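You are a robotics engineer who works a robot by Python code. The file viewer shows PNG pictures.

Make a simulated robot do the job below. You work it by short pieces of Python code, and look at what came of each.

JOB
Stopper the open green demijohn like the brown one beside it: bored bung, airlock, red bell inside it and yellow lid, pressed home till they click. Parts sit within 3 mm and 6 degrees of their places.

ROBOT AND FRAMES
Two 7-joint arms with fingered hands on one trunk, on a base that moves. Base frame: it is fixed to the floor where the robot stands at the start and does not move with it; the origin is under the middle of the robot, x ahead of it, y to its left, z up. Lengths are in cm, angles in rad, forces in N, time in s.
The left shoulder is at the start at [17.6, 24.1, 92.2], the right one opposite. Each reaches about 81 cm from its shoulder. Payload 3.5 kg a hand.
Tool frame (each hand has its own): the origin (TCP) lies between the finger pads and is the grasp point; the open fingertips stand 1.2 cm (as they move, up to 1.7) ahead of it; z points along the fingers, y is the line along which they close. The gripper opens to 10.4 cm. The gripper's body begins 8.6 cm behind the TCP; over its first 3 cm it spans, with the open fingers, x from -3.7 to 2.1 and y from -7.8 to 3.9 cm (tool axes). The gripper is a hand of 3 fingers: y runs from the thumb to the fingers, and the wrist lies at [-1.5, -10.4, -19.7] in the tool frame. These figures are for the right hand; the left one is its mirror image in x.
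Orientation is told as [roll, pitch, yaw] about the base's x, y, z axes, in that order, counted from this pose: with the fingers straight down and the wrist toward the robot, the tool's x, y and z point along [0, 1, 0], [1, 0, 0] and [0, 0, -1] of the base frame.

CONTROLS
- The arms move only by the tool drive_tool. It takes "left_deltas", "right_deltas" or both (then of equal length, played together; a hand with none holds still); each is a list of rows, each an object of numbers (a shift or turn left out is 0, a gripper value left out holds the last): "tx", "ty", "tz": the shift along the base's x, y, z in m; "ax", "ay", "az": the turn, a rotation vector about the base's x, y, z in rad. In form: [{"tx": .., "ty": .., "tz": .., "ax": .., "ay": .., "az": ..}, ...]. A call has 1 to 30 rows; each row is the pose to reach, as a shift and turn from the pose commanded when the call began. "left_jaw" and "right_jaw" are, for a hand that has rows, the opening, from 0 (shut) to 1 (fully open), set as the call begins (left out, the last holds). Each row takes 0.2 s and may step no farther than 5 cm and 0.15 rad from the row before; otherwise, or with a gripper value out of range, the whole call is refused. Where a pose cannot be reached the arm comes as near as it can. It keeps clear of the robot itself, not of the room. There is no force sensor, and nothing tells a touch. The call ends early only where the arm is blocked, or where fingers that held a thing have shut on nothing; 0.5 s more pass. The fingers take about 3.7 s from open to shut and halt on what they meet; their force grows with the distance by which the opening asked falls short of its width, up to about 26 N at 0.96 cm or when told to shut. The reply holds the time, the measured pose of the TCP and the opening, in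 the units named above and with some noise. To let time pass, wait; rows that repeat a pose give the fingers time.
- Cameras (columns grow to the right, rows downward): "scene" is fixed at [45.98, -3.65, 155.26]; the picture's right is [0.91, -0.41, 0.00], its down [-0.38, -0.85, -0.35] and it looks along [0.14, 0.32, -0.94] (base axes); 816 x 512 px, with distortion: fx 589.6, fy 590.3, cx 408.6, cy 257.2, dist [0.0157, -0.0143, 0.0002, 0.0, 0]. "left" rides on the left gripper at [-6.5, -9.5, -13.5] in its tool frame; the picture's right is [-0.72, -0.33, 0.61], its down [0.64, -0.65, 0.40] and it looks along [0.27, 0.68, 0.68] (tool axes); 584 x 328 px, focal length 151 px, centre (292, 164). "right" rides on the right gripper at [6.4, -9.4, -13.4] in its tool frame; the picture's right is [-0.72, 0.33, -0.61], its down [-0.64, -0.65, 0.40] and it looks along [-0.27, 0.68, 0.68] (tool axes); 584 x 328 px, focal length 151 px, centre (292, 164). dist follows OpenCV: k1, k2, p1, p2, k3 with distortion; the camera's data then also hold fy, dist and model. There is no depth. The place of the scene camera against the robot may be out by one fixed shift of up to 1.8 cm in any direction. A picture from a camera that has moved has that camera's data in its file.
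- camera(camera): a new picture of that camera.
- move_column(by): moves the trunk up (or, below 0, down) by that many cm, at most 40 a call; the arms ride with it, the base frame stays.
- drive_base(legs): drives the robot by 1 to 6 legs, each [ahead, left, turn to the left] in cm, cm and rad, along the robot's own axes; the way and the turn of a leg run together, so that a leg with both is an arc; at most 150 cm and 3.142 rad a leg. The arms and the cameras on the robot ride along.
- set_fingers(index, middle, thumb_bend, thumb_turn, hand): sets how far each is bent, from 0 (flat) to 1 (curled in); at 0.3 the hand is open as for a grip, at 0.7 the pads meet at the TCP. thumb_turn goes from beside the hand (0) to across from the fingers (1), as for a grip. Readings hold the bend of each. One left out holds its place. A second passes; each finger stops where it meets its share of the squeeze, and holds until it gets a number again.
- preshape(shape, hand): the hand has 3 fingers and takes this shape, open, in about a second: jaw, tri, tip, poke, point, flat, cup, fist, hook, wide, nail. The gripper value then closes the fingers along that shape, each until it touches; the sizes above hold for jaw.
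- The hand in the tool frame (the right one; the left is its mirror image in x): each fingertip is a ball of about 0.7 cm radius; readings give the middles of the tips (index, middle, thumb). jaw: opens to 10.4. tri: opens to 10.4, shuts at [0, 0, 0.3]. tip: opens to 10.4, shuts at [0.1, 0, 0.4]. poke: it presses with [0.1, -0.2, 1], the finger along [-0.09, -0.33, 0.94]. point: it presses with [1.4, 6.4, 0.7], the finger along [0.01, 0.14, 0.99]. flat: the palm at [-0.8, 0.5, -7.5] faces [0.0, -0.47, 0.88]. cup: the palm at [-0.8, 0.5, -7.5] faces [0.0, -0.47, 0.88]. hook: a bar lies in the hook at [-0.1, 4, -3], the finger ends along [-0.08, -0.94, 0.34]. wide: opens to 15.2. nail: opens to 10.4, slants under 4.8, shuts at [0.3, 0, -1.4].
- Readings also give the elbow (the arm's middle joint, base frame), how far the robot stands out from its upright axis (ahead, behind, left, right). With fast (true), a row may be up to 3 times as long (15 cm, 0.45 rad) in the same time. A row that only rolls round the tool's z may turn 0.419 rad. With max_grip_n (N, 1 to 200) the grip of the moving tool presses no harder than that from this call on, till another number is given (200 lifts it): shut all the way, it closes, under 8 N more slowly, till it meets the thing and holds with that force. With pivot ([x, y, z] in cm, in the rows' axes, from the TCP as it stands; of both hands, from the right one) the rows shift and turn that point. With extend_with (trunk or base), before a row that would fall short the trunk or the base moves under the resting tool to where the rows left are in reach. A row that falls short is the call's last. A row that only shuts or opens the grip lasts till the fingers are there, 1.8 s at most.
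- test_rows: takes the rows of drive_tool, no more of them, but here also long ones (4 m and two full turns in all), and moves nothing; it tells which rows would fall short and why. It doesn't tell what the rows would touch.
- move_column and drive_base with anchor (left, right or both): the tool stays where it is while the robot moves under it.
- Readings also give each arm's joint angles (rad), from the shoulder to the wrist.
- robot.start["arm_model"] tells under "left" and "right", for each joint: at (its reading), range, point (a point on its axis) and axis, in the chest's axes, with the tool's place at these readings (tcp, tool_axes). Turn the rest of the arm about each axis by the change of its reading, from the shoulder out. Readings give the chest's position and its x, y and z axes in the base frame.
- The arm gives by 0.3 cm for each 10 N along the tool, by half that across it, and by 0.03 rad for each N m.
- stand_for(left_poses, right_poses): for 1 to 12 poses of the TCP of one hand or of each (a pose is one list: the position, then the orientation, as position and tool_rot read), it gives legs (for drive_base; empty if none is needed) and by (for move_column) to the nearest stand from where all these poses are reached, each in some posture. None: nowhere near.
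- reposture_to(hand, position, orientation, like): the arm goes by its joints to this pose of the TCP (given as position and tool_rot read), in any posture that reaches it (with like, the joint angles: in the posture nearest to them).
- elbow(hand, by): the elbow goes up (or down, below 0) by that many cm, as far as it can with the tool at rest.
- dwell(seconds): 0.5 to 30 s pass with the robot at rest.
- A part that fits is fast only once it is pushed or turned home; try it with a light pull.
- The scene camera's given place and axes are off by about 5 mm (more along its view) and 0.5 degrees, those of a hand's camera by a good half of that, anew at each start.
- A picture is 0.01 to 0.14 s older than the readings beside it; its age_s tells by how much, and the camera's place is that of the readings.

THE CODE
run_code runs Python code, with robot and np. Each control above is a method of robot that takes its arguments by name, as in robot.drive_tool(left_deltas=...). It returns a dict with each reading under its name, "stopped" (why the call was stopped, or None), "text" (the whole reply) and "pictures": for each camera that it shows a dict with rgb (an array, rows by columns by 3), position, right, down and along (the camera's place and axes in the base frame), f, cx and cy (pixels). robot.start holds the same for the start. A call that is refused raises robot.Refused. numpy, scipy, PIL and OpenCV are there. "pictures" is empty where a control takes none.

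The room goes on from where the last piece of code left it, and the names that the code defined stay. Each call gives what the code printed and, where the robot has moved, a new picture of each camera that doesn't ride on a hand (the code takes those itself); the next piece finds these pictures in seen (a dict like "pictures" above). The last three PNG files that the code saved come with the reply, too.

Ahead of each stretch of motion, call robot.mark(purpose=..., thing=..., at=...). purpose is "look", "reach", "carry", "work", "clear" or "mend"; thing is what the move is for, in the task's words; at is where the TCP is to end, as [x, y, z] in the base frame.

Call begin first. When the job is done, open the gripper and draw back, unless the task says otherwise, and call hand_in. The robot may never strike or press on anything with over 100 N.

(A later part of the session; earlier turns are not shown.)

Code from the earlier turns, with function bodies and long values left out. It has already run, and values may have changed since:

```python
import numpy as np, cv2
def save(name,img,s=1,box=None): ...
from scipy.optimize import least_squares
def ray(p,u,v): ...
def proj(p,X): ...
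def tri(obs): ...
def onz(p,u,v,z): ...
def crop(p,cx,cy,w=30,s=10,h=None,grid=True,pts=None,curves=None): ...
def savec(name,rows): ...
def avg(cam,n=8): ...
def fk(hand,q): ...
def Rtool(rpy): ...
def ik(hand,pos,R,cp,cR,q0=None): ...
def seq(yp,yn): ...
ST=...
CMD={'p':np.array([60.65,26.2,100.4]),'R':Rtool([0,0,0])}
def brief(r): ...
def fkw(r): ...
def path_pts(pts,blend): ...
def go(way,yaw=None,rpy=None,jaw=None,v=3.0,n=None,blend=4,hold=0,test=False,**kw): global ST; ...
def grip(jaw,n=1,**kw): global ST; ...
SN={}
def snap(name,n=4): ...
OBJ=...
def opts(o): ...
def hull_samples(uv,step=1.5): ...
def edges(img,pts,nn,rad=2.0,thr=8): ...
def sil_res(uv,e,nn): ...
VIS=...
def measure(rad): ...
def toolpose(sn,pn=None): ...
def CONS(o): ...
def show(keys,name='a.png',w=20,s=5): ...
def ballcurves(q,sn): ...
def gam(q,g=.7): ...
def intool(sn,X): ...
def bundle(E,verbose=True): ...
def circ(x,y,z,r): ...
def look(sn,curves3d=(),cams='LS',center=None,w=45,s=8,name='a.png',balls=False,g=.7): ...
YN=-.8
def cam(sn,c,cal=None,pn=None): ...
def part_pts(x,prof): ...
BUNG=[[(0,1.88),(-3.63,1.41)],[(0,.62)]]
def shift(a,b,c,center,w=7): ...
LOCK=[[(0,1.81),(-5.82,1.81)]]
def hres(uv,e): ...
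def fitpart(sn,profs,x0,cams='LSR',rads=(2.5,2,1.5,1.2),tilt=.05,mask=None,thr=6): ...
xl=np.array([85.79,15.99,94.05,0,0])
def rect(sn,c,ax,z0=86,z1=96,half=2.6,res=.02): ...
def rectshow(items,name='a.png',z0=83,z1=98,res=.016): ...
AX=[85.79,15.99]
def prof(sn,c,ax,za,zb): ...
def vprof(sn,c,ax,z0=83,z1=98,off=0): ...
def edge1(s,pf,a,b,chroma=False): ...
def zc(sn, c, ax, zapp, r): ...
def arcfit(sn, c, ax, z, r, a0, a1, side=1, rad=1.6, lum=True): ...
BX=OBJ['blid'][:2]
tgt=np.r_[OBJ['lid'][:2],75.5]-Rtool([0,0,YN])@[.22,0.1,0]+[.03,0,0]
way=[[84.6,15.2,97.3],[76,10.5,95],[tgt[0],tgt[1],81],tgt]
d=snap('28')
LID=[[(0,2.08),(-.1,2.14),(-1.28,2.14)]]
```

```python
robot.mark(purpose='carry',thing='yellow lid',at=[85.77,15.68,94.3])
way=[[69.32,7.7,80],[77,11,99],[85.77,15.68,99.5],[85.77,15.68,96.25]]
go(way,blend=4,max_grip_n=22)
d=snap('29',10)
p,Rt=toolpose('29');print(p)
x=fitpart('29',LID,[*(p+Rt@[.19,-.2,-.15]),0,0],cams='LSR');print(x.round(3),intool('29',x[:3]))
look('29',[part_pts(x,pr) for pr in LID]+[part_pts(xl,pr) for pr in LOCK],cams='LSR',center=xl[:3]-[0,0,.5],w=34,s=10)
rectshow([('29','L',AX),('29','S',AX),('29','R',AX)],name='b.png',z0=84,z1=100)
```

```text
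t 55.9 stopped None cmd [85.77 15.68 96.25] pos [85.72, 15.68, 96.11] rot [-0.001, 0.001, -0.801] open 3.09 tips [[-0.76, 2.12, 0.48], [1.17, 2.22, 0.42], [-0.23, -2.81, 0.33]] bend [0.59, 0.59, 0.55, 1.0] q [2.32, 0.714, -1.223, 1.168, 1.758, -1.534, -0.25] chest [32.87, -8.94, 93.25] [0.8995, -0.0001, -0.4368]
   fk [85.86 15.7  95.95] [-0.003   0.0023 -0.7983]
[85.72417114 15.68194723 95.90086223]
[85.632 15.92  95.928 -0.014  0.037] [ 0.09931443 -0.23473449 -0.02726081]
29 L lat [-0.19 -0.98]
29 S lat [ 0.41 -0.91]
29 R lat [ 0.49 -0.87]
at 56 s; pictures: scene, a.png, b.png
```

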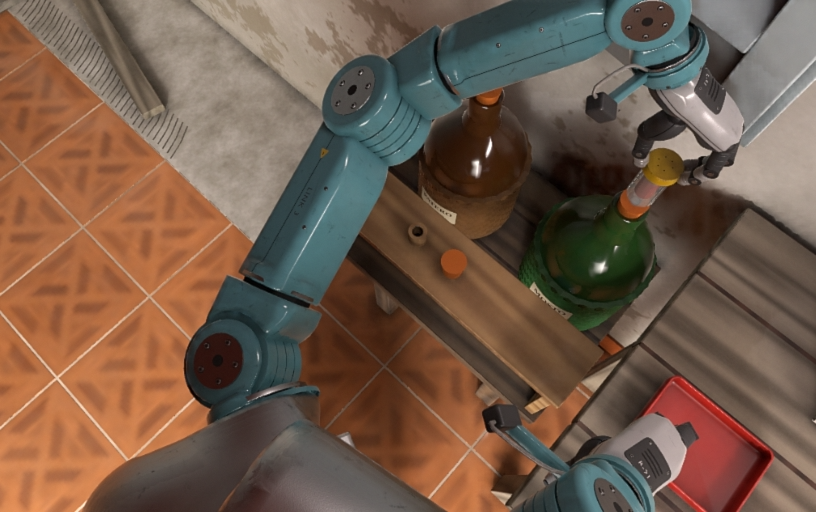

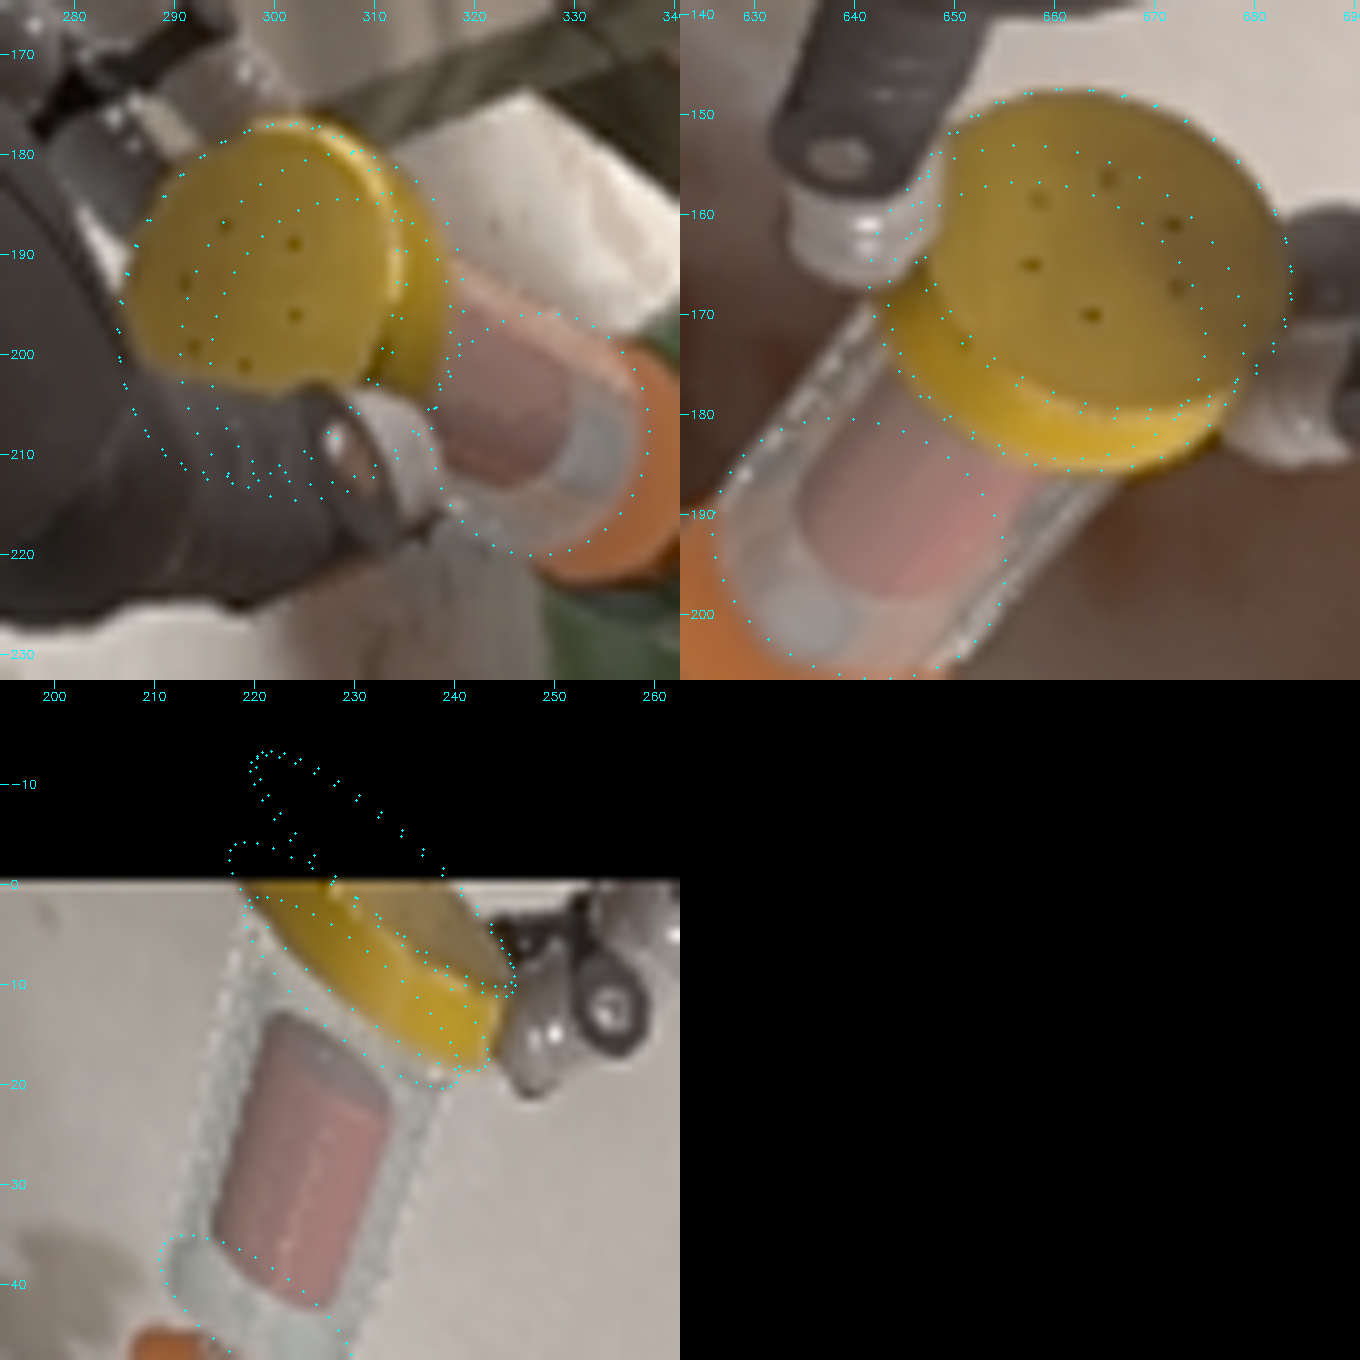

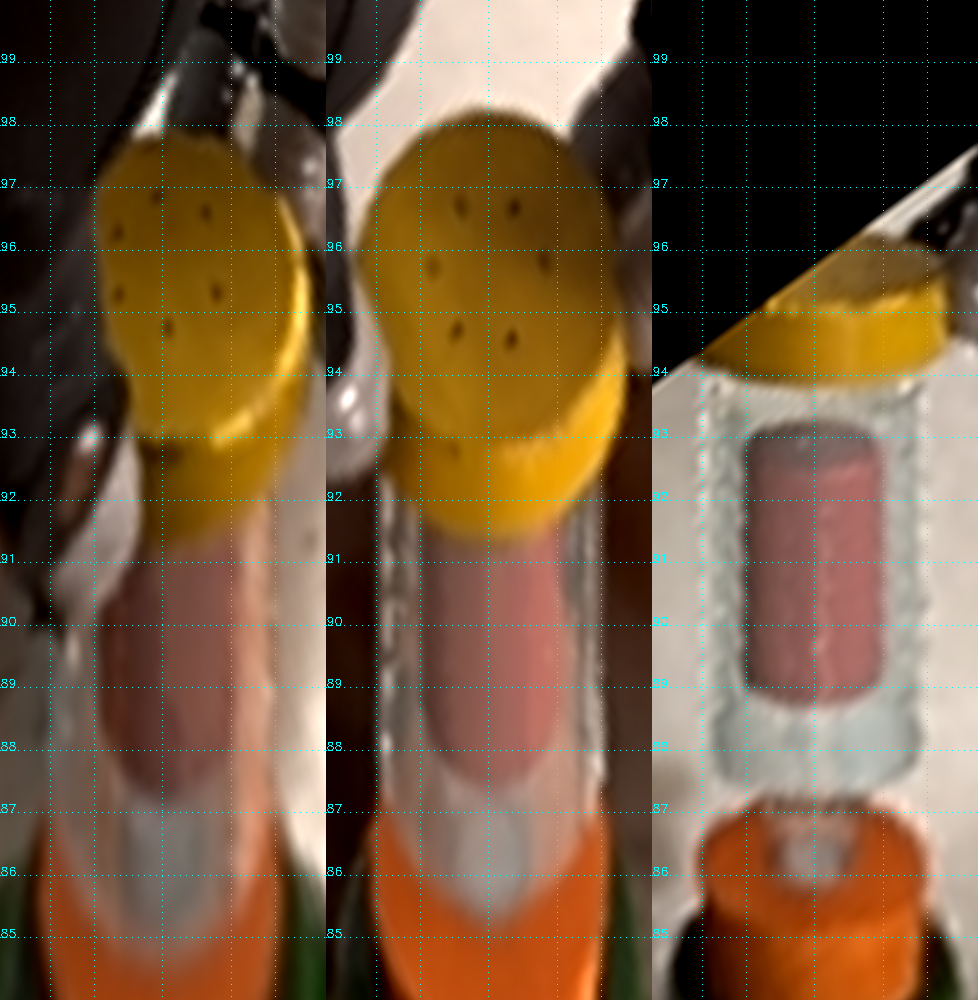

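```python
from scipy.ndimage import gaussian_filter
def dots(sn,c,uvs):
    g=SN[sn][c]['rgb'].astype(float)@[.4,.5,.1];out=[]
    for u,v in uvs:
        x0,y0=int(round(u)),int(round(v));yy,xx=np.mgrid[y0-2:y0+3,x0-2:x0+3];I=g[yy,xx]
        f=lambda t:(t[0]+t[4]*(xx-x0)+t[5]*(yy-y0)-t[1]*np.exp(-((xx-t[2])**2+(yy-t[3])**2)/(2*.6**2))-I).ravel()
        out.append(least_squares(f,[I.mean(),20,u,v,0,0]).x[2:4])
    return np.array(out)
hS=dots('29','S',[(665.4,156.4),(671.8,161),(672.2,167.3),(663.7,170),(657.7,165),(658.4,158.6)])
hL=dots('29','L',[(295,187),(302,189),(302,196),(297,201),(292,199.2),(291,193)])
hB=dots('0','S',[(492,41.8),(498.6,40.8),(503.5,44.8),(502,50.1),(493.6,51.7),(489.5,47)])
hb=np.array([onz(cam('0','S'),u,v,94.43) for u,v in hB]);print('ref holes',hb.mean(0),np.linalg.norm(hb-hb.mean(0),axis=1).round(2))
rh=np.linalg.norm(hb-hb.mean(0),axis=1).mean()
# cup axis and this picture's hand-camera shift from the arcs
A2=[85.73,15.94]
for sn,c in [('29','S'),('29','R'),('29','L'),('25','L'),('23','L')]:
    print(sn,c,'cup',arcfit(sn,c,A2,88.3,1.81,25,60),'bungtop',arcfit(sn,c,A2,86.4,1.86,3,60),'neck',arcfit(sn,c,A2,84.8,1.7,3,50),'bell',arcfit(sn,c,A2,89.25,1.11,3,65))
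for c in 'SRL': print(c,'lidbot',arcfit('29',c,A2,94.6,2.14,3,45))
print('ref lidbot',arcfit('0','S',BX,93.15,2.14,3,45),'cup',arcfit('0','S',BX,88.4,1.81,25,60))
for c,h in (('S',hS),('L',hL)):
    for z in (95.8,96.0):
        X=np.array([onz(cam('29',c),u,v,z) for u,v in h]);print(c,z,X.mean(0).round(2),np.linalg.norm(X-X.mean(0),axis=1).round(2),np.degrees(np.arctan2(*(X-X.mean(0))[:,1::-1].T)).round())
```

```text
ref holes [76.60470046 39.21180103 94.43      ] [0.84 0.86 0.9  0.91 0.96 0.9 ]
29 S cup ([88.36, 0.01], 27, 0.12) bungtop ([86.36, -0.05], 20, 0.1) neck ([84.65, 0.01], 28, 0.11) bell ([89.16, 0.01], 28, 0.1)
29 R cup ([88.24, -0.06], 23, 0.1) bungtop ([86.28, -0.07], 24, 0.1) neck ([84.62, -0.08], 26, 0.08) bell ([89.31, -0.07], 28, 0.05)
29 L cup ([88.61, -0.08], 25, 0.1) bungtop ([86.5, -0.1], 26, 0.1) neck ([84.88, -0.05], 23, 0.11) bell ([89.4, 0.02], 26, 0.1)
25 L cup ([88.59, -0.08], 26, 0.1) bungtop ([86.57, -0.16], 26, 0.09) neck ([84.89, -0.07], 24, 0.09) bell ([89.38, 0.07], 27, 0.08)
23 L cup ([88.52, -0.15], 22, 0.19) bungtop ([86.58, -0.19], 27, 0.13) neck ([84.89, -0.12], 20, 0.09) bell ([88.74, 0.11], 25, 0.24)
S lidbot ([94.51, -0.01], 27, 0.1)
R lidbot ([94.65, 0.0], 23, 0.1)
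L lidbot ([94.76, -0.19], 20, 0.29)
ref lidbot ([93.25, -0.04], 27, 0.1) cup ([88.46, -0.06], 28, 0.07)
S 95.8 [85.71 15.99 95.8 ] [0.87 0.86 0.93 0.93 0.89 0.86] [  53.   -6.  -60. -131.  172.  113.]
S 96.0 [85.58 15.93 96.  ] [0.86 0.86 0.93 0.93 0.89 0.86] [  53.   -6.  -60. -131.  172.  113.]
L 95.8 [85.86 15.96 95.8 ] [0.94 0.93 0.9  0.85 0.85 0.89] [ -60. -130.  173.  115.   56.   -4.]
L 96.0 [85.7  15.99 96.  ] [0.93 0.92 0.89 0.84 0.84 0.88] [ -60. -130.  173.  115.   56.   -4.]
at 56 s; pictures: none, as the robot has not moved
```

```python
c=CMD['p'][:2]+[.10,.06]
go([[*c,95.85],[*c,95.0]],n=4,blend=.2)
d=snap('30',10)
def lidrep(sn,z):
    for cc in 'SRL':
        print(cc,'lidbot',arcfit(sn,cc,A2,z+(.2 if cc=='L' else 0),2.14,3,45),'cup',arcfit(sn,cc,A2,88.3+(.2 if cc=='L' else 0),1.81,25,60),'bell',arcfit(sn,cc,A2,89.25,1.11,3,65))
lidrep('30',93.45)
x=fitpart('30',LID,[*A2,94.75,0,0],cams='LSR');print(x.round(3),intool('30',x[:3]))
look('30',[part_pts(x,pr) for pr in LID],cams='LSR',center=xl[:3]-[0,0,.5],w=34,s=10)
```

```text
t 57.0 stopped None cmd [85.87 15.74 95.  ] pos [85.93, 15.79, 95.06] rot [-0.001, 0.001, -0.799] open 3.02 tips [[-0.76, 2.12, 0.48], [1.17, 2.22, 0.42], [-0.14, -2.82, 0.27]] bend [0.59, 0.59, 0.55, 1.0] q [2.293, 0.73, -1.222, 1.196, 1.752, -1.515, -0.246] chest [32.88, -8.94, 93.25] [0.8995, -0.0001, -0.4368]
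   fk [85.95 15.8  94.73] [-0.0048  0.0047 -0.7973]
S lidbot ([93.62, -0.05], 26, 0.1) cup ([88.36, 0.01], 28, 0.09) bell ([89.16, 0.0], 28, 0.1)
R lidbot ([93.55, -0.06], 27, 0.09) cup ([88.26, -0.04], 23, 0.08) bell ([89.32, -0.05], 28, 0.08)
L lidbot ([93.65, 0.06], 13, 0.35) cup ([88.69, -0.1], 25, 0.08) bell ([89.47, 0.05], 28, 0.1)
[85.805 16.058 94.733 -0.015  0.032] [ 0.15887588 -0.23310604  0.17339612]
at 57 s; pictures: scene, a.png
```

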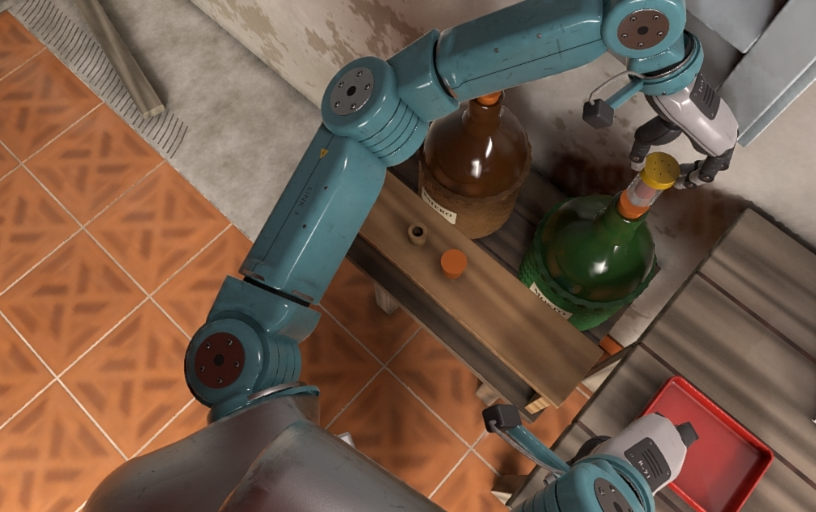

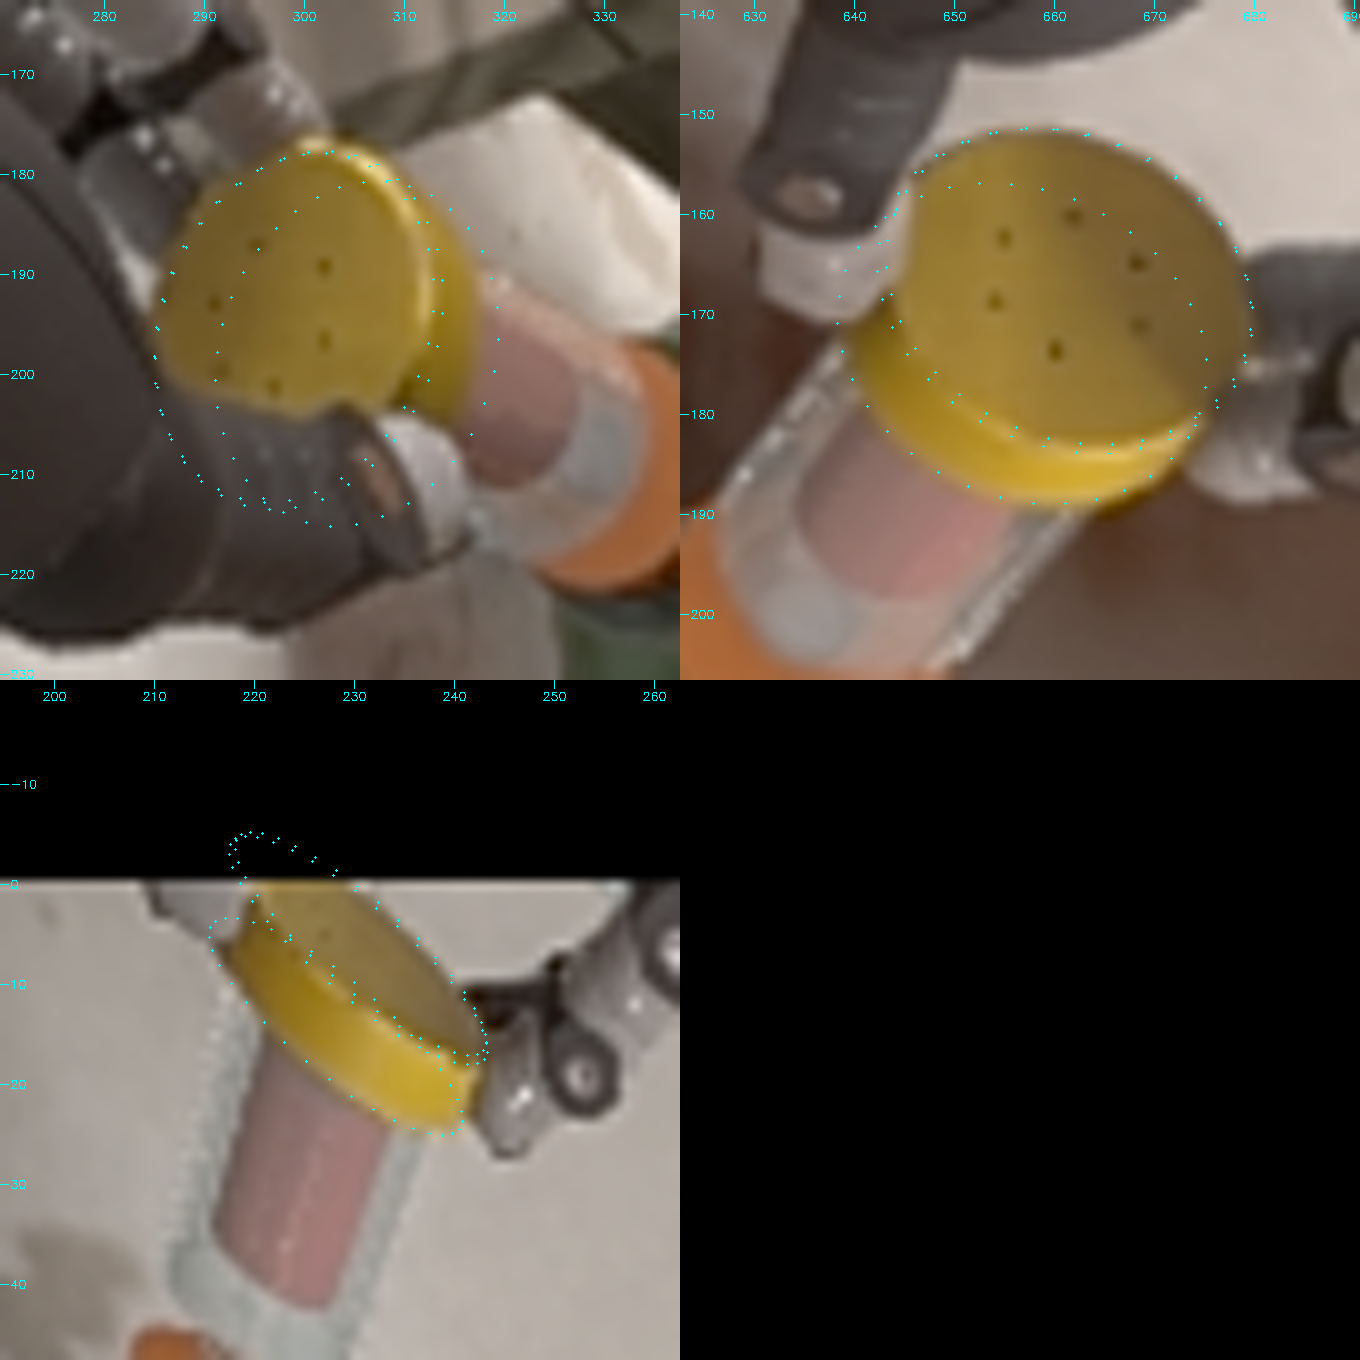

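```python
c=c+[-.02,-.05]
robot.mark(purpose='work',thing='yellow lid',at=[float(c[0]),float(c[1]),94.3])
go([[*c,93.7]],n=6,max_grip_n=26)
d=snap('31',10)
lidrep('31',93.15)
x=fitpart('31',LID,[*A2,94.4,0,0],cams='SR');print(x.round(3),intool('31',x[:3]))
look('31',[part_pts(x,pr) for pr in LID],cams='LSR',center=xl[:3]-[0,0,.5],w=34,s=10)
```

```text
t 58.5 stopped None cmd [85.85 15.69 93.7 ] pos [85.83, 15.64, 94.52] rot [0.002, -0.005, -0.799] open 3.09 tips [[-0.48, 2.12, 0.42], [1.25, 2.07, 0.33], [-0.01, -2.86, 0.3]] bend [0.6, 0.6, 0.55, 1.0] q [2.274, 0.742, -1.216, 1.223, 1.745, -1.494, -0.239] chest [32.86, -8.99, 93.38] [0.9001, 0.0001, -0.4356]
   fk [86.05 15.66 94.12] [-0.0015 -0.0047 -0.7974]
S lidbot ([93.12, 0.02], 27, 0.1) cup ([88.35, 0.0], 28, 0.1) bell ([89.15, 0.0], 28, 0.1)
R lidbot ([93.11, 0.02], 27, 0.1) cup ([88.28, -0.0], 23, 0.1) bell ([89.32, -0.04], 28, 0.09)
L lidbot ([93.37, 0.11], 19, 0.31) cup ([88.44, 0.04], 26, 0.09) bell ([89.3, 0.2], 27, 0.03)
[85.789 15.956 94.34  -0.003  0.023] [ 0.38051105 -0.26977944 -0.0308869 ]
at 58 s; pictures: scene, a.png
```

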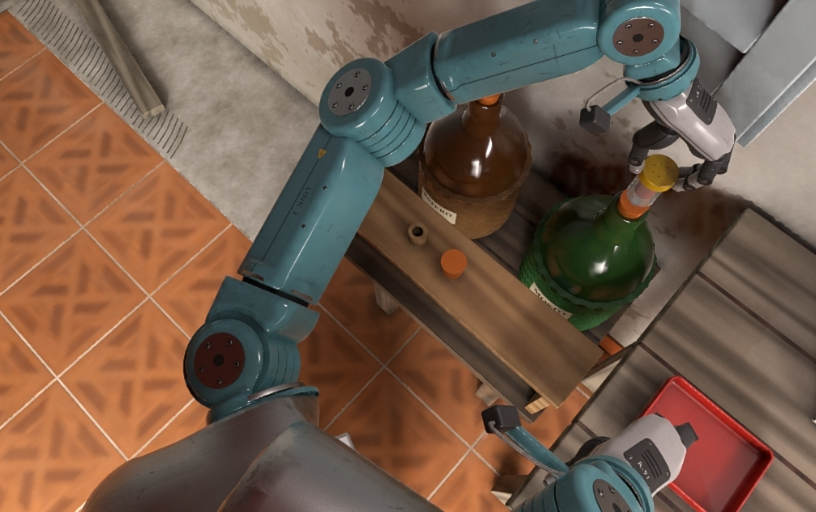

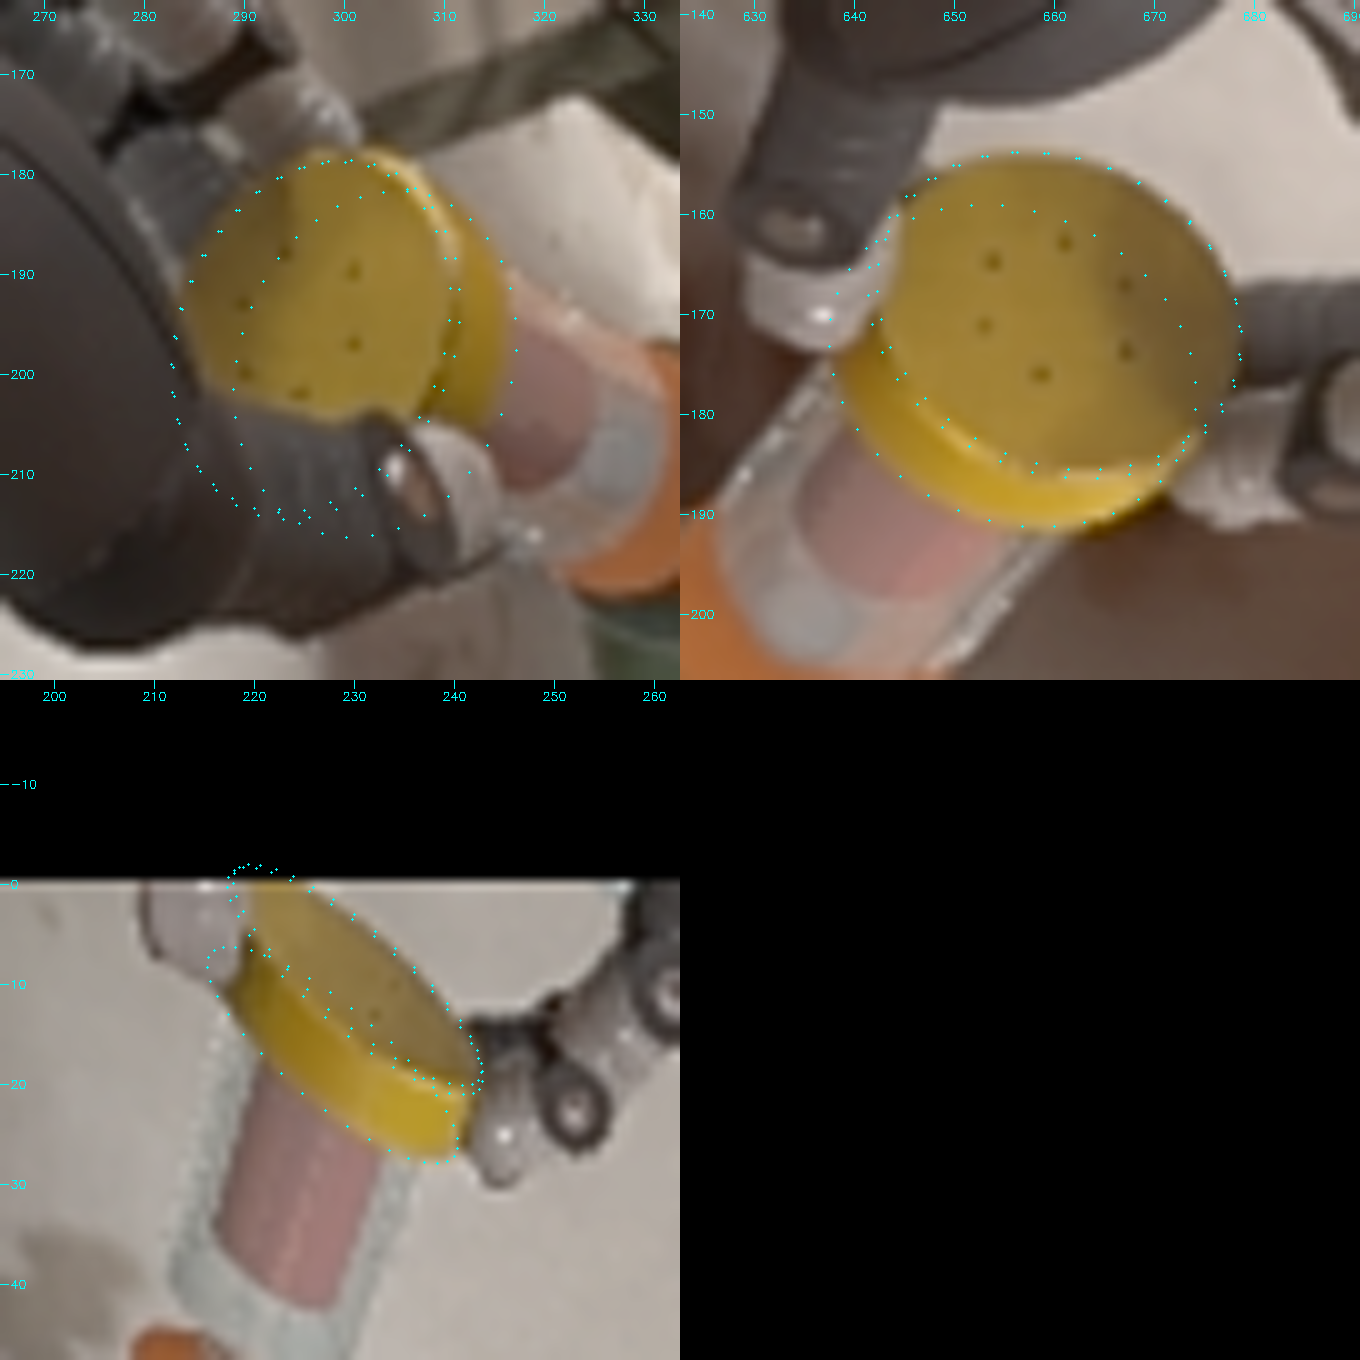

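```python
go([[*c,94.92]],n=4)
d=snap('32',10)
lidrep('32',93.15)
for cc in 'SR':print(cc,'lid',shift('31','32',cc,[83.8,15.0,93.1],5),'hand',shift('31','32',cc,toolpose('31')[0]+toolpose('31')[1]@[-.7,3.2,-1],6))
look('32',[part_pts(x,pr) for pr in LID],cams='LSR',center=xl[:3]-[0,0,.5],w=34,s=10)
```

```text
t 59.7 stopped None cmd [85.85 15.69 94.92] pos [85.91, 15.78, 94.86] rot [-0.002, 0.004, -0.8] open 3.06 tips [[-0.48, 2.12, 0.42], [1.23, 2.19, 0.28], [-0.01, -2.86, 0.3]] bend [0.59, 0.59, 0.55, 1.0] q [2.286, 0.728, -1.211, 1.197, 1.745, -1.517, -0.246] chest [32.88, -9.03, 93.22] [0.8995, -0.0001, -0.437]
   fk [86.   15.73 94.7 ] [-0.004   0.003  -0.7988]
S lidbot ([92.93, 0.07], 13, 0.52) cup ([88.79, -0.05], 25, 0.11) bell ([89.6, -0.05], 28, 0.08)
R lidbot ([92.97, -0.46], 15, 0.48) cup ([88.15, 0.18], 17, 0.53) bell ([89.66, -0.12], 28, 0.04)
L lidbot ([93.03, 0.04], 19, 0.54) cup ([88.56, 0.02], 20, 0.44) bell ([89.79, -0.13], 28, 0.1)
S lid (array([ 0.92, -2.6 ]), 'up cm', np.float64(0.494)) hand (array([ 1.98, -2.91]), 'up cm', np.float64(0.586))
R lid (array([ 0.06, -2.66]), 'up cm', np.float64(0.389)) hand (array([ 0.59, -3.  ]), 'up cm', np.float64(0.461))
at 60 s; pictures: scene, a.png
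```

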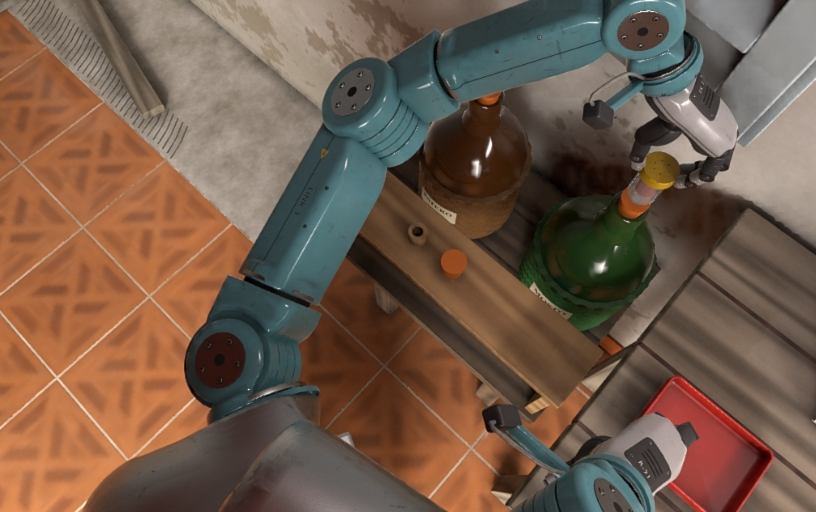

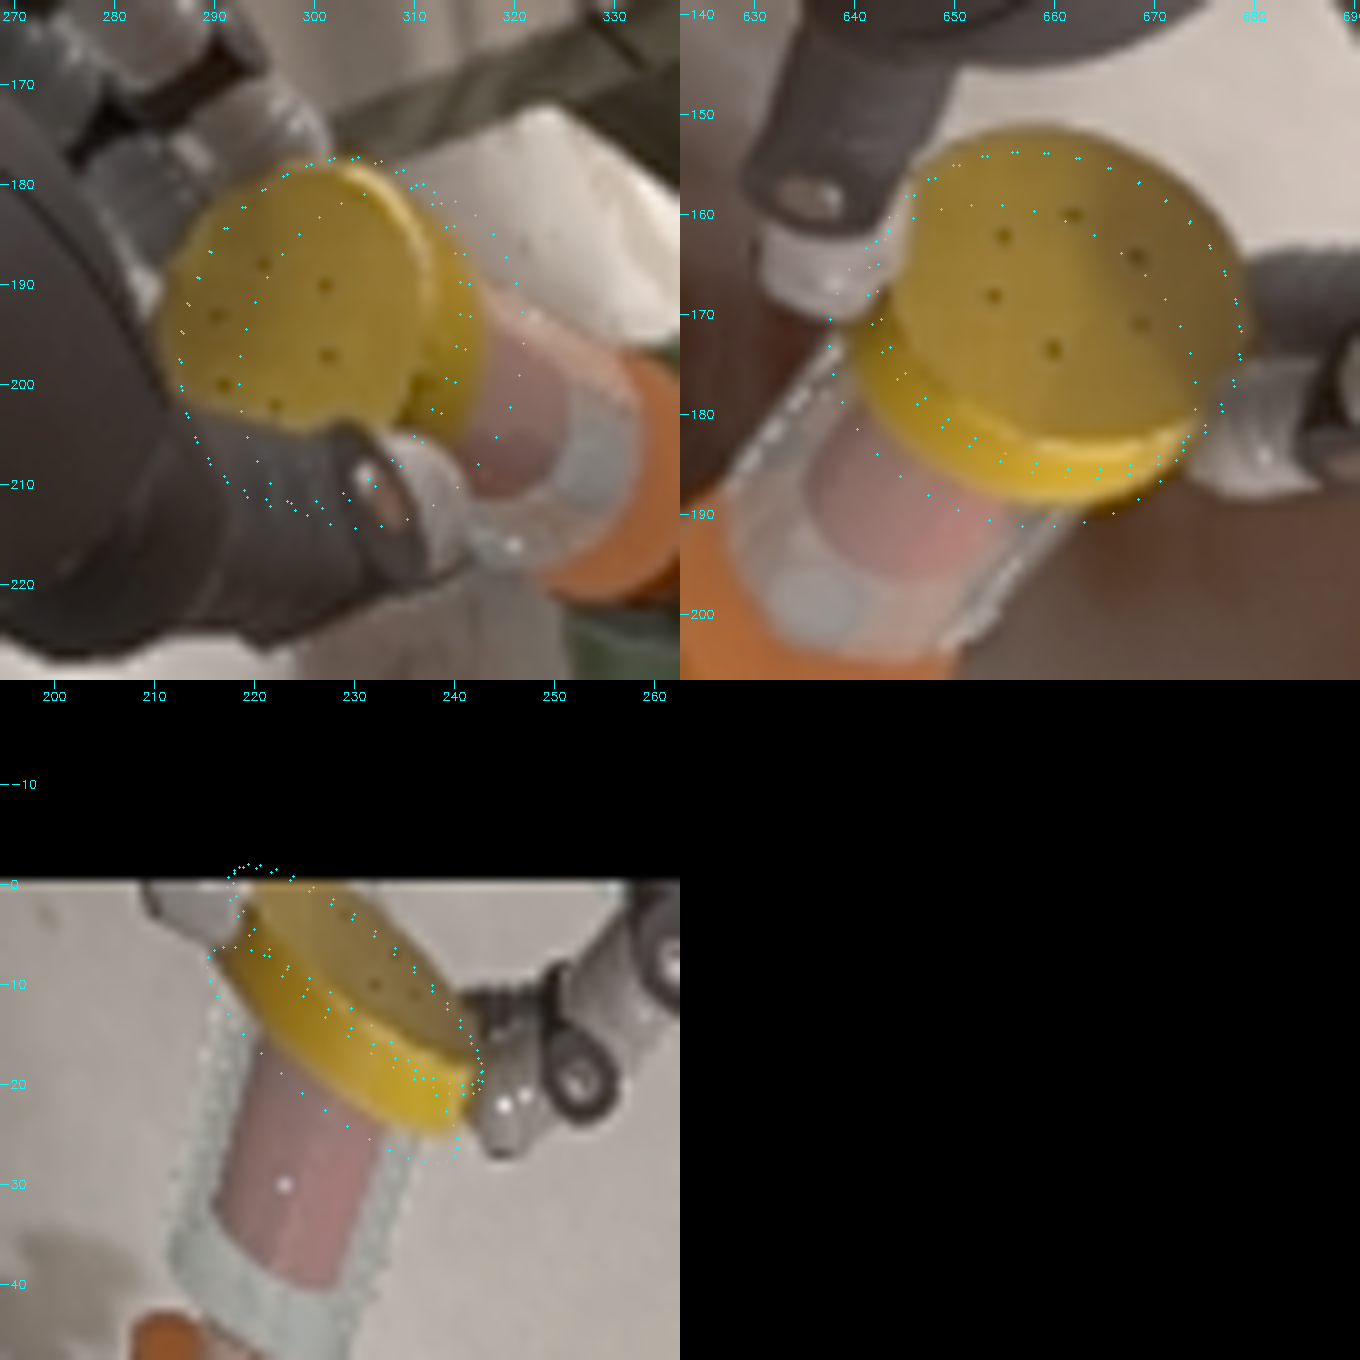

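```python
for sn,dz in [('29',0),('31',0),('32',.4)]:
    for cc in 'SR':
        print(sn,cc,'lid',arcfit(sn,cc,A2,93.15+dz,2.14,3,45),'cup',arcfit(sn,cc,A2,88.3+dz,1.81,25,60),'bung far',arcfit(sn,cc,A2,86.35+dz,1.86,55,88,side=-1,lum=False),'bungtop',arcfit(sn,cc,A2,86.35+dz,1.86,3,60),'neck',arcfit(sn,cc,A2,84.7,1.7,3,50))
for cc in 'SR':print(cc,'demijohn',shift('31','32',cc,[76,11,62],8),shift('0' if cc=='S' else '1','32',cc,[76,11,62],8))
rectshow([('31','S',A2),('32','S',A2),('29','R',A2),('31','R',A2),('32','R',A2)],z0=81,z1=97)
```

```text
29 S lid ([92.91, -0.09], 11, 0.48) cup ([88.36, 0.01], 27, 0.12) bung far ([86.77, -0.02], 23, 0.34) bungtop ([86.36, -0.05], 20, 0.1) neck ([84.65, 0.01], 28, 0.1)
29 R lid ([93.45, 0.09], 21, 0.28) cup ([88.24, -0.06], 23, 0.1) bung far ([86.28, -0.07], 28, 0.08) bungtop ([86.28, -0.06], 24, 0.1) neck ([84.62, -0.08], 26, 0.08)
31 S lid ([93.12, 0.02], 27, 0.1) cup ([88.35, 0.0], 28, 0.1) bung far ([87.22, 0.03], 25, 0.46) bungtop ([86.36, -0.05], 22, 0.1) neck ([84.65, 0.01], 28, 0.09)
31 R lid ([93.11, 0.02], 27, 0.1) cup ([88.28, -0.0], 23, 0.1) bung far ([86.29, -0.04], 28, 0.1) bungtop ([86.31, -0.05], 22, 0.1) neck ([84.64, -0.04], 27, 0.06)
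32 S lid ([93.63, -0.09], 27, 0.1) cup ([88.79, -0.05], 27, 0.11) bung far ([86.99, -0.06], 23, 0.17) bungtop ([86.77, -0.09], 23, 0.1) neck ([84.67, 0.03], 28, 0.19)
32 R lid ([93.46, -0.09], 25, 0.05) cup ([88.59, -0.11], 23, 0.19) bung far ([86.59, -0.09], 28, 0.09) bungtop ([86.63, -0.18], 25, 0.1) neck ([84.53, 0.1], 26, 0.18)
S demijohn (array([0.26, 0.27]), 'up cm', np.float64(-0.017)) (array([-1.55,  1.87]), 'up cm', np.float64(-1.137))
R demijohn (array([-0.31,  0.27]), 'up cm', np.float64(-0.2)) (array([1.83, 5.71]), 'up cm', np.float64(-2.883))
31 S lat [ 0.41 -0.91]
32 S lat [ 0.41 -0.91]
29 R lat [ 0.49 -0.87]
31 R lat [ 0.49 -0.87]
32 R lat [ 0.49 -0.87]
at 60 s; pictures: a.png
```

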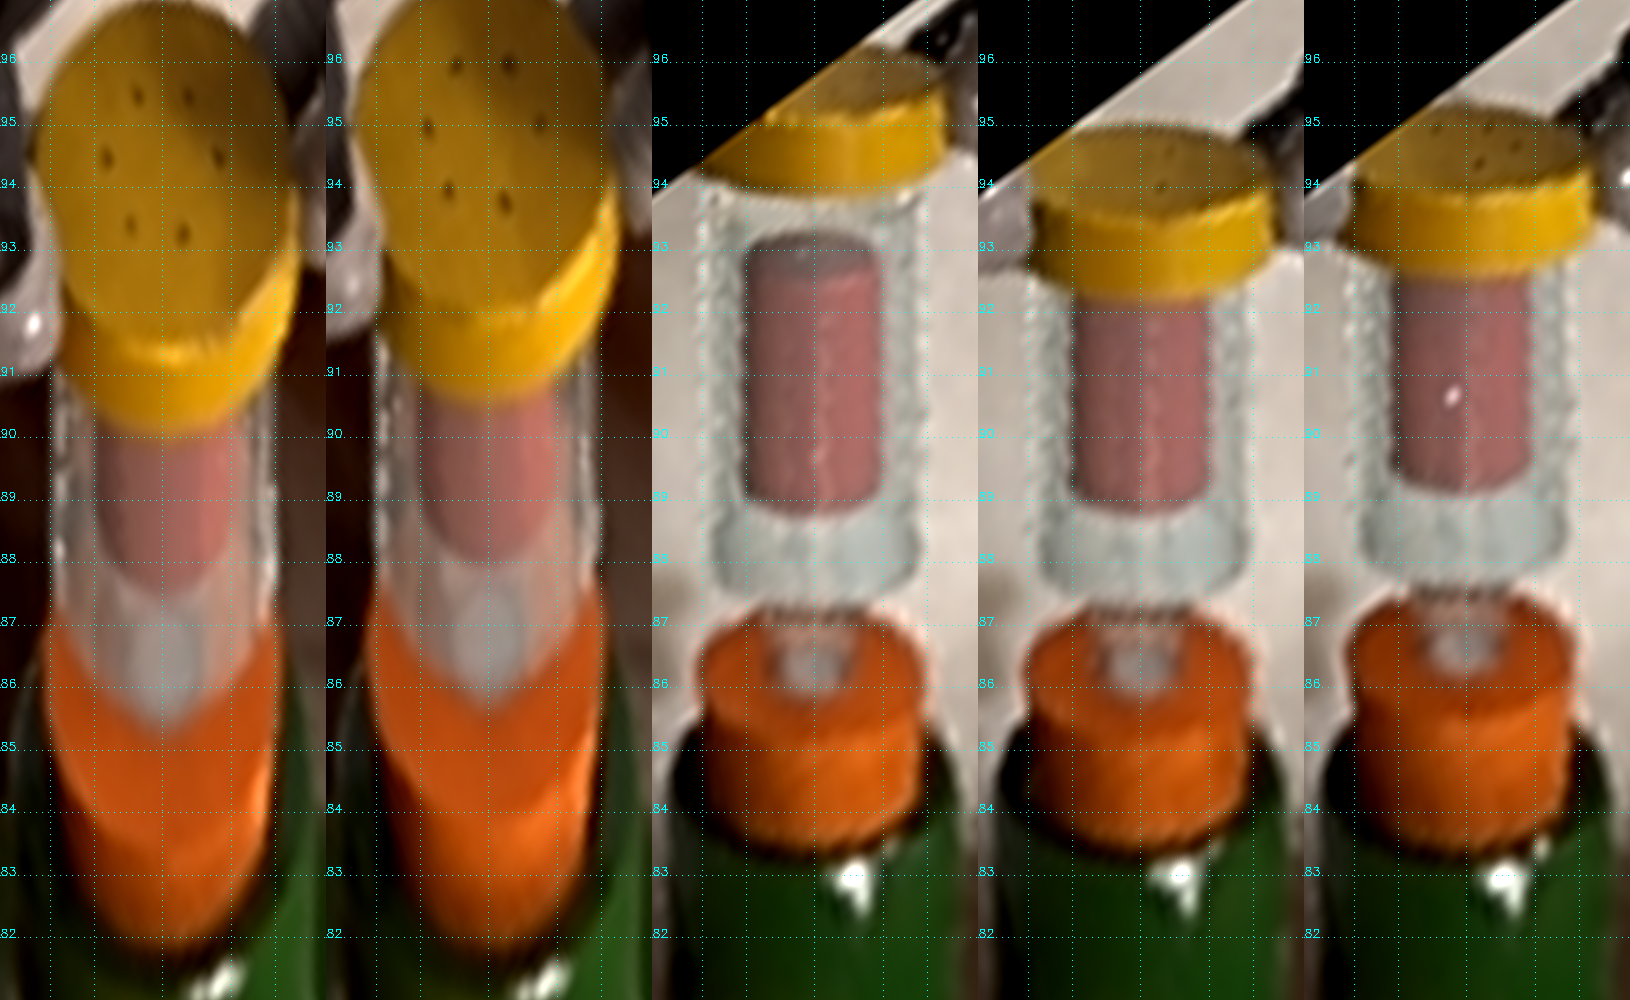

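```python
c2=c+[-.03,-.12]
robot.mark(purpose='mend',thing='bored bung',at=[float(c2[0]),float(c2[1]),94.3])
go([[*c2,97.0]],n=4)
d=snap('33',10)
def stack(sn,dz):
    out={}
    for cc in 'SR':
        a=[arcfit(sn,cc,A2,93.12+dz,2.14,3,45),arcfit(sn,cc,A2,89.23+dz,1.11,3,65),arcfit(sn,cc,A2,88.3+dz,1.81,25,60),arcfit(sn,cc,A2,86.33+dz,1.86,3,60)]
        ref={'S':[(93.12,.02),(89.16,.0),(88.36,.01),(86.36,-.05)],'R':[(93.11,-.02),(89.31,-.06),(88.25,-.05),(86.28,-.06)]}[cc]
        print(sn,cc,{n_:(None if v is None else ((np.array(v[0])-r_).round(2).tolist(),v[2])) for n_,v,r_ in zip(['lid','bell','cup','bung'],a,ref)})
try: stack('33',2.4)
except Exception as e: print(e)
x=fitpart('33',[BUNG[0]],[*A2,88.75,0,0],cams='SR');print(x.round(3),'bottom',part_pts(x,[(-3.63,1)]).mean(0))
rectshow([('33','L',A2),('31','S',A2),('33','S',A2),('31','R',A2),('33','R',A2)],z0=81,z1=100,res=.018)
```

```text
t 61.0 stopped None cmd [85.82 15.57 97.  ] pos [85.84, 15.68, 97.09] rot [-0.002, 0.004, -0.801] open 3.06 tips [[-0.48, 2.12, 0.42], [1.23, 2.19, 0.28], [-0.01, -2.86, 0.3]] bend [0.59, 0.59, 0.55, 1.0] q [2.361, 0.7, -1.262, 1.133, 1.785, -1.536, -0.262] chest [32.73, -8.93, 93.16] [0.899, -0.0001, -0.438]
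   fk [85.9  15.67 96.9 ] [-0.0019  0.0034 -0.7979]
33 S {'lid': ([2.41, -0.01], 0.1), 'bell': ([2.43, 0.02], 0.1), 'cup': ([2.43, -0.03], 0.08), 'bung': ([2.42, 0.05], 0.1)}
33 R {'lid': ([2.39, -0.11], 0.1), 'bell': ([2.41, 0.06], 0.01), 'cup': ([2.36, 0.06], 0.11), 'bung': ([2.43, -0.07], 0.11)}
[85.782 15.968 88.687 -0.004 -0.002] bottom [85.78927162 15.95207983 85.05685279]
33 L lat [-0.19 -0.98]
31 S lat [ 0.41 -0.91]
33 S lat [ 0.41 -0.91]
31 R lat [ 0.49 -0.87]
33 R lat [ 0.49 -0.87]
at 61 s; pictures: scene, a.png
```

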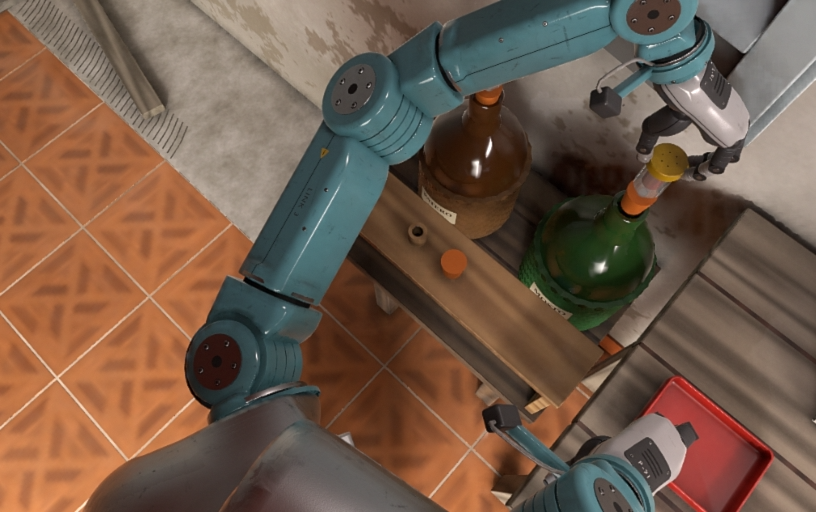

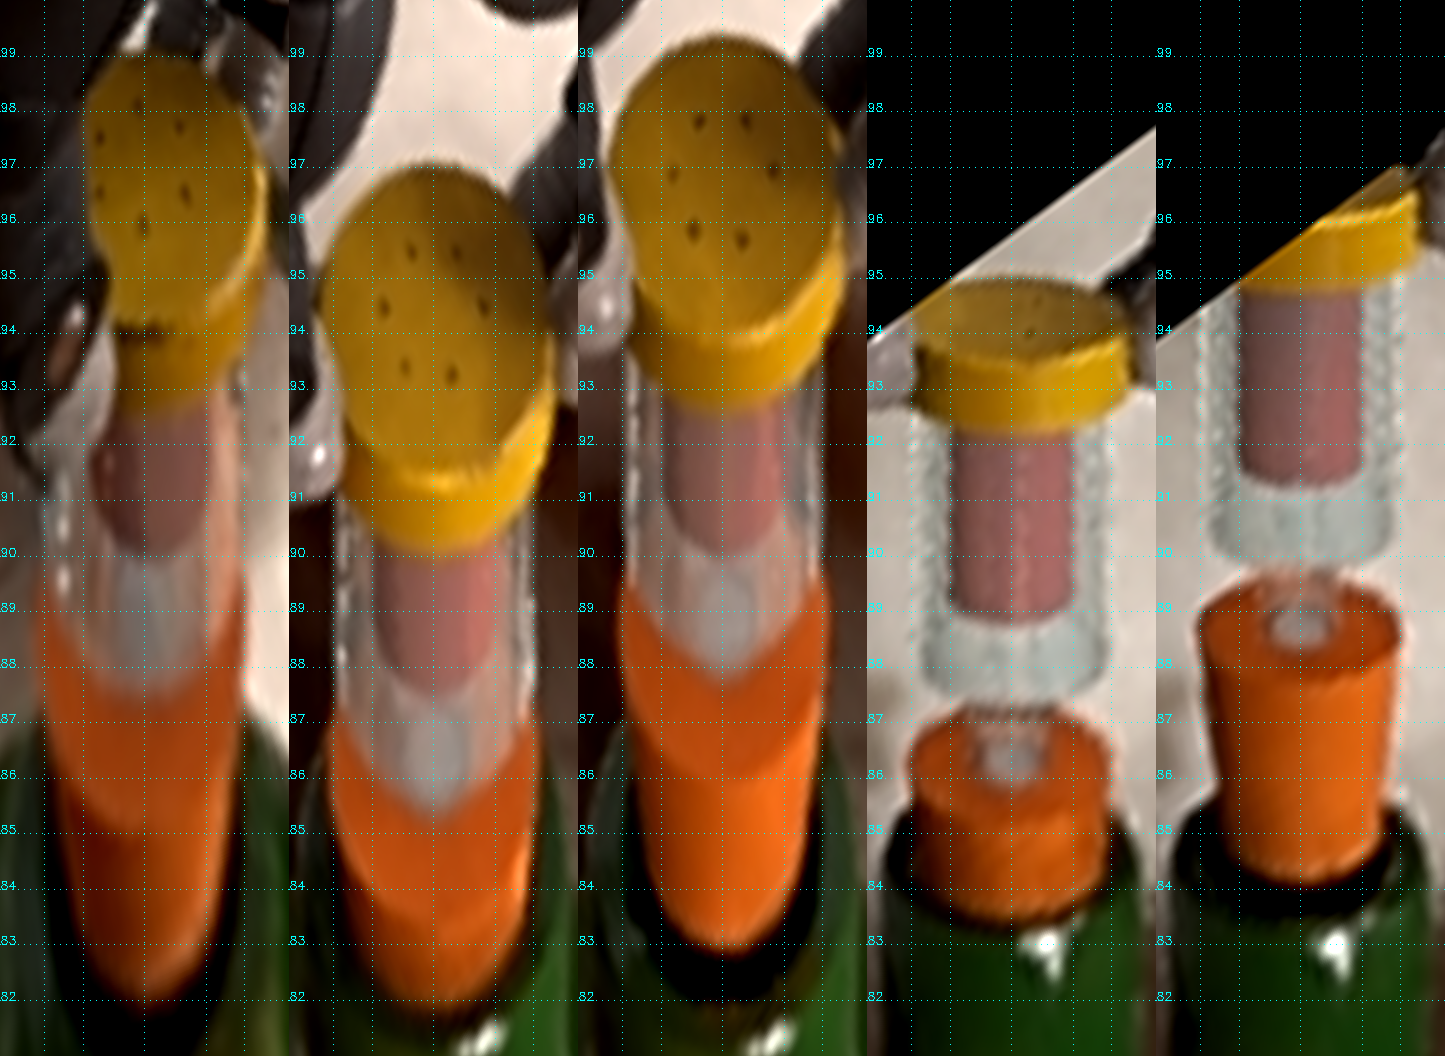

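```python
go([[*c2,95.0]],n=5)
d=snap('34',10)
stack('34',.42)
for cc in 'SR':
    for nm,pt in [('lid',[83.8,15.0,93.1]),('bell',[84.6,15.4,89.3])]:print(cc,nm,shift('31','34',cc,pt,6))
rectshow([('34','L',A2),('31','S',A2),('34','S',A2),('31','R',A2),('34','R',A2)],z0=81,z1=100,res=.018)
```

```text
t 62.3 stopped None cmd [85.82 15.57 95.  ] pos [85.93, 15.57, 95.05] rot [-0.002, 0.004, -0.8] open 3.06 tips [[-0.48, 2.12, 0.42], [1.23, 2.19, 0.28], [-0.01, -2.86, 0.3]] bend [0.59, 0.59, 0.55, 1.0] q [2.316, 0.733, -1.258, 1.199, 1.775, -1.497, -0.244] chest [32.75, -8.93, 93.15] [0.8989, -0.0001, -0.4381]
   fk [85.93 15.59 94.96] [-0.0031  0.0007 -0.7974]
34 S {'lid': ([0.48, 0.02], 0.08), 'bell': ([0.47, 0.06], 0.1), 'cup': ([0.47, 0.05], 0.1), 'bung': ([0.49, 0.07], 0.1)}
34 R {'lid': ([0.42, 0.15], 0.08), 'bell': ([0.44, 0.05], 0.09), 'cup': ([0.44, 0.04], 0.19), 'bung': ([0.46, 0.0], 0.09)}
S lid (array([ 2.22, -1.41]), 'up cm', np.float64(0.477))
S bell (array([ 1.88, -1.45]), 'up cm', np.float64(0.483))
R lid (array([ 0.87, -2.6 ]), 'up cm', np.float64(0.416))
R bell (array([ 0.86, -1.98]), 'up cm', np.float64(0.397))
34 L lat [-0.19 -0.98]
31 S lat [ 0.41 -0.91]
34 S lat [ 0.41 -0.91]
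31 R lat [ 0.49 -0.87]
34 R lat [ 0.49 -0.87]
at 62 s; pictures: scene, a.png
```

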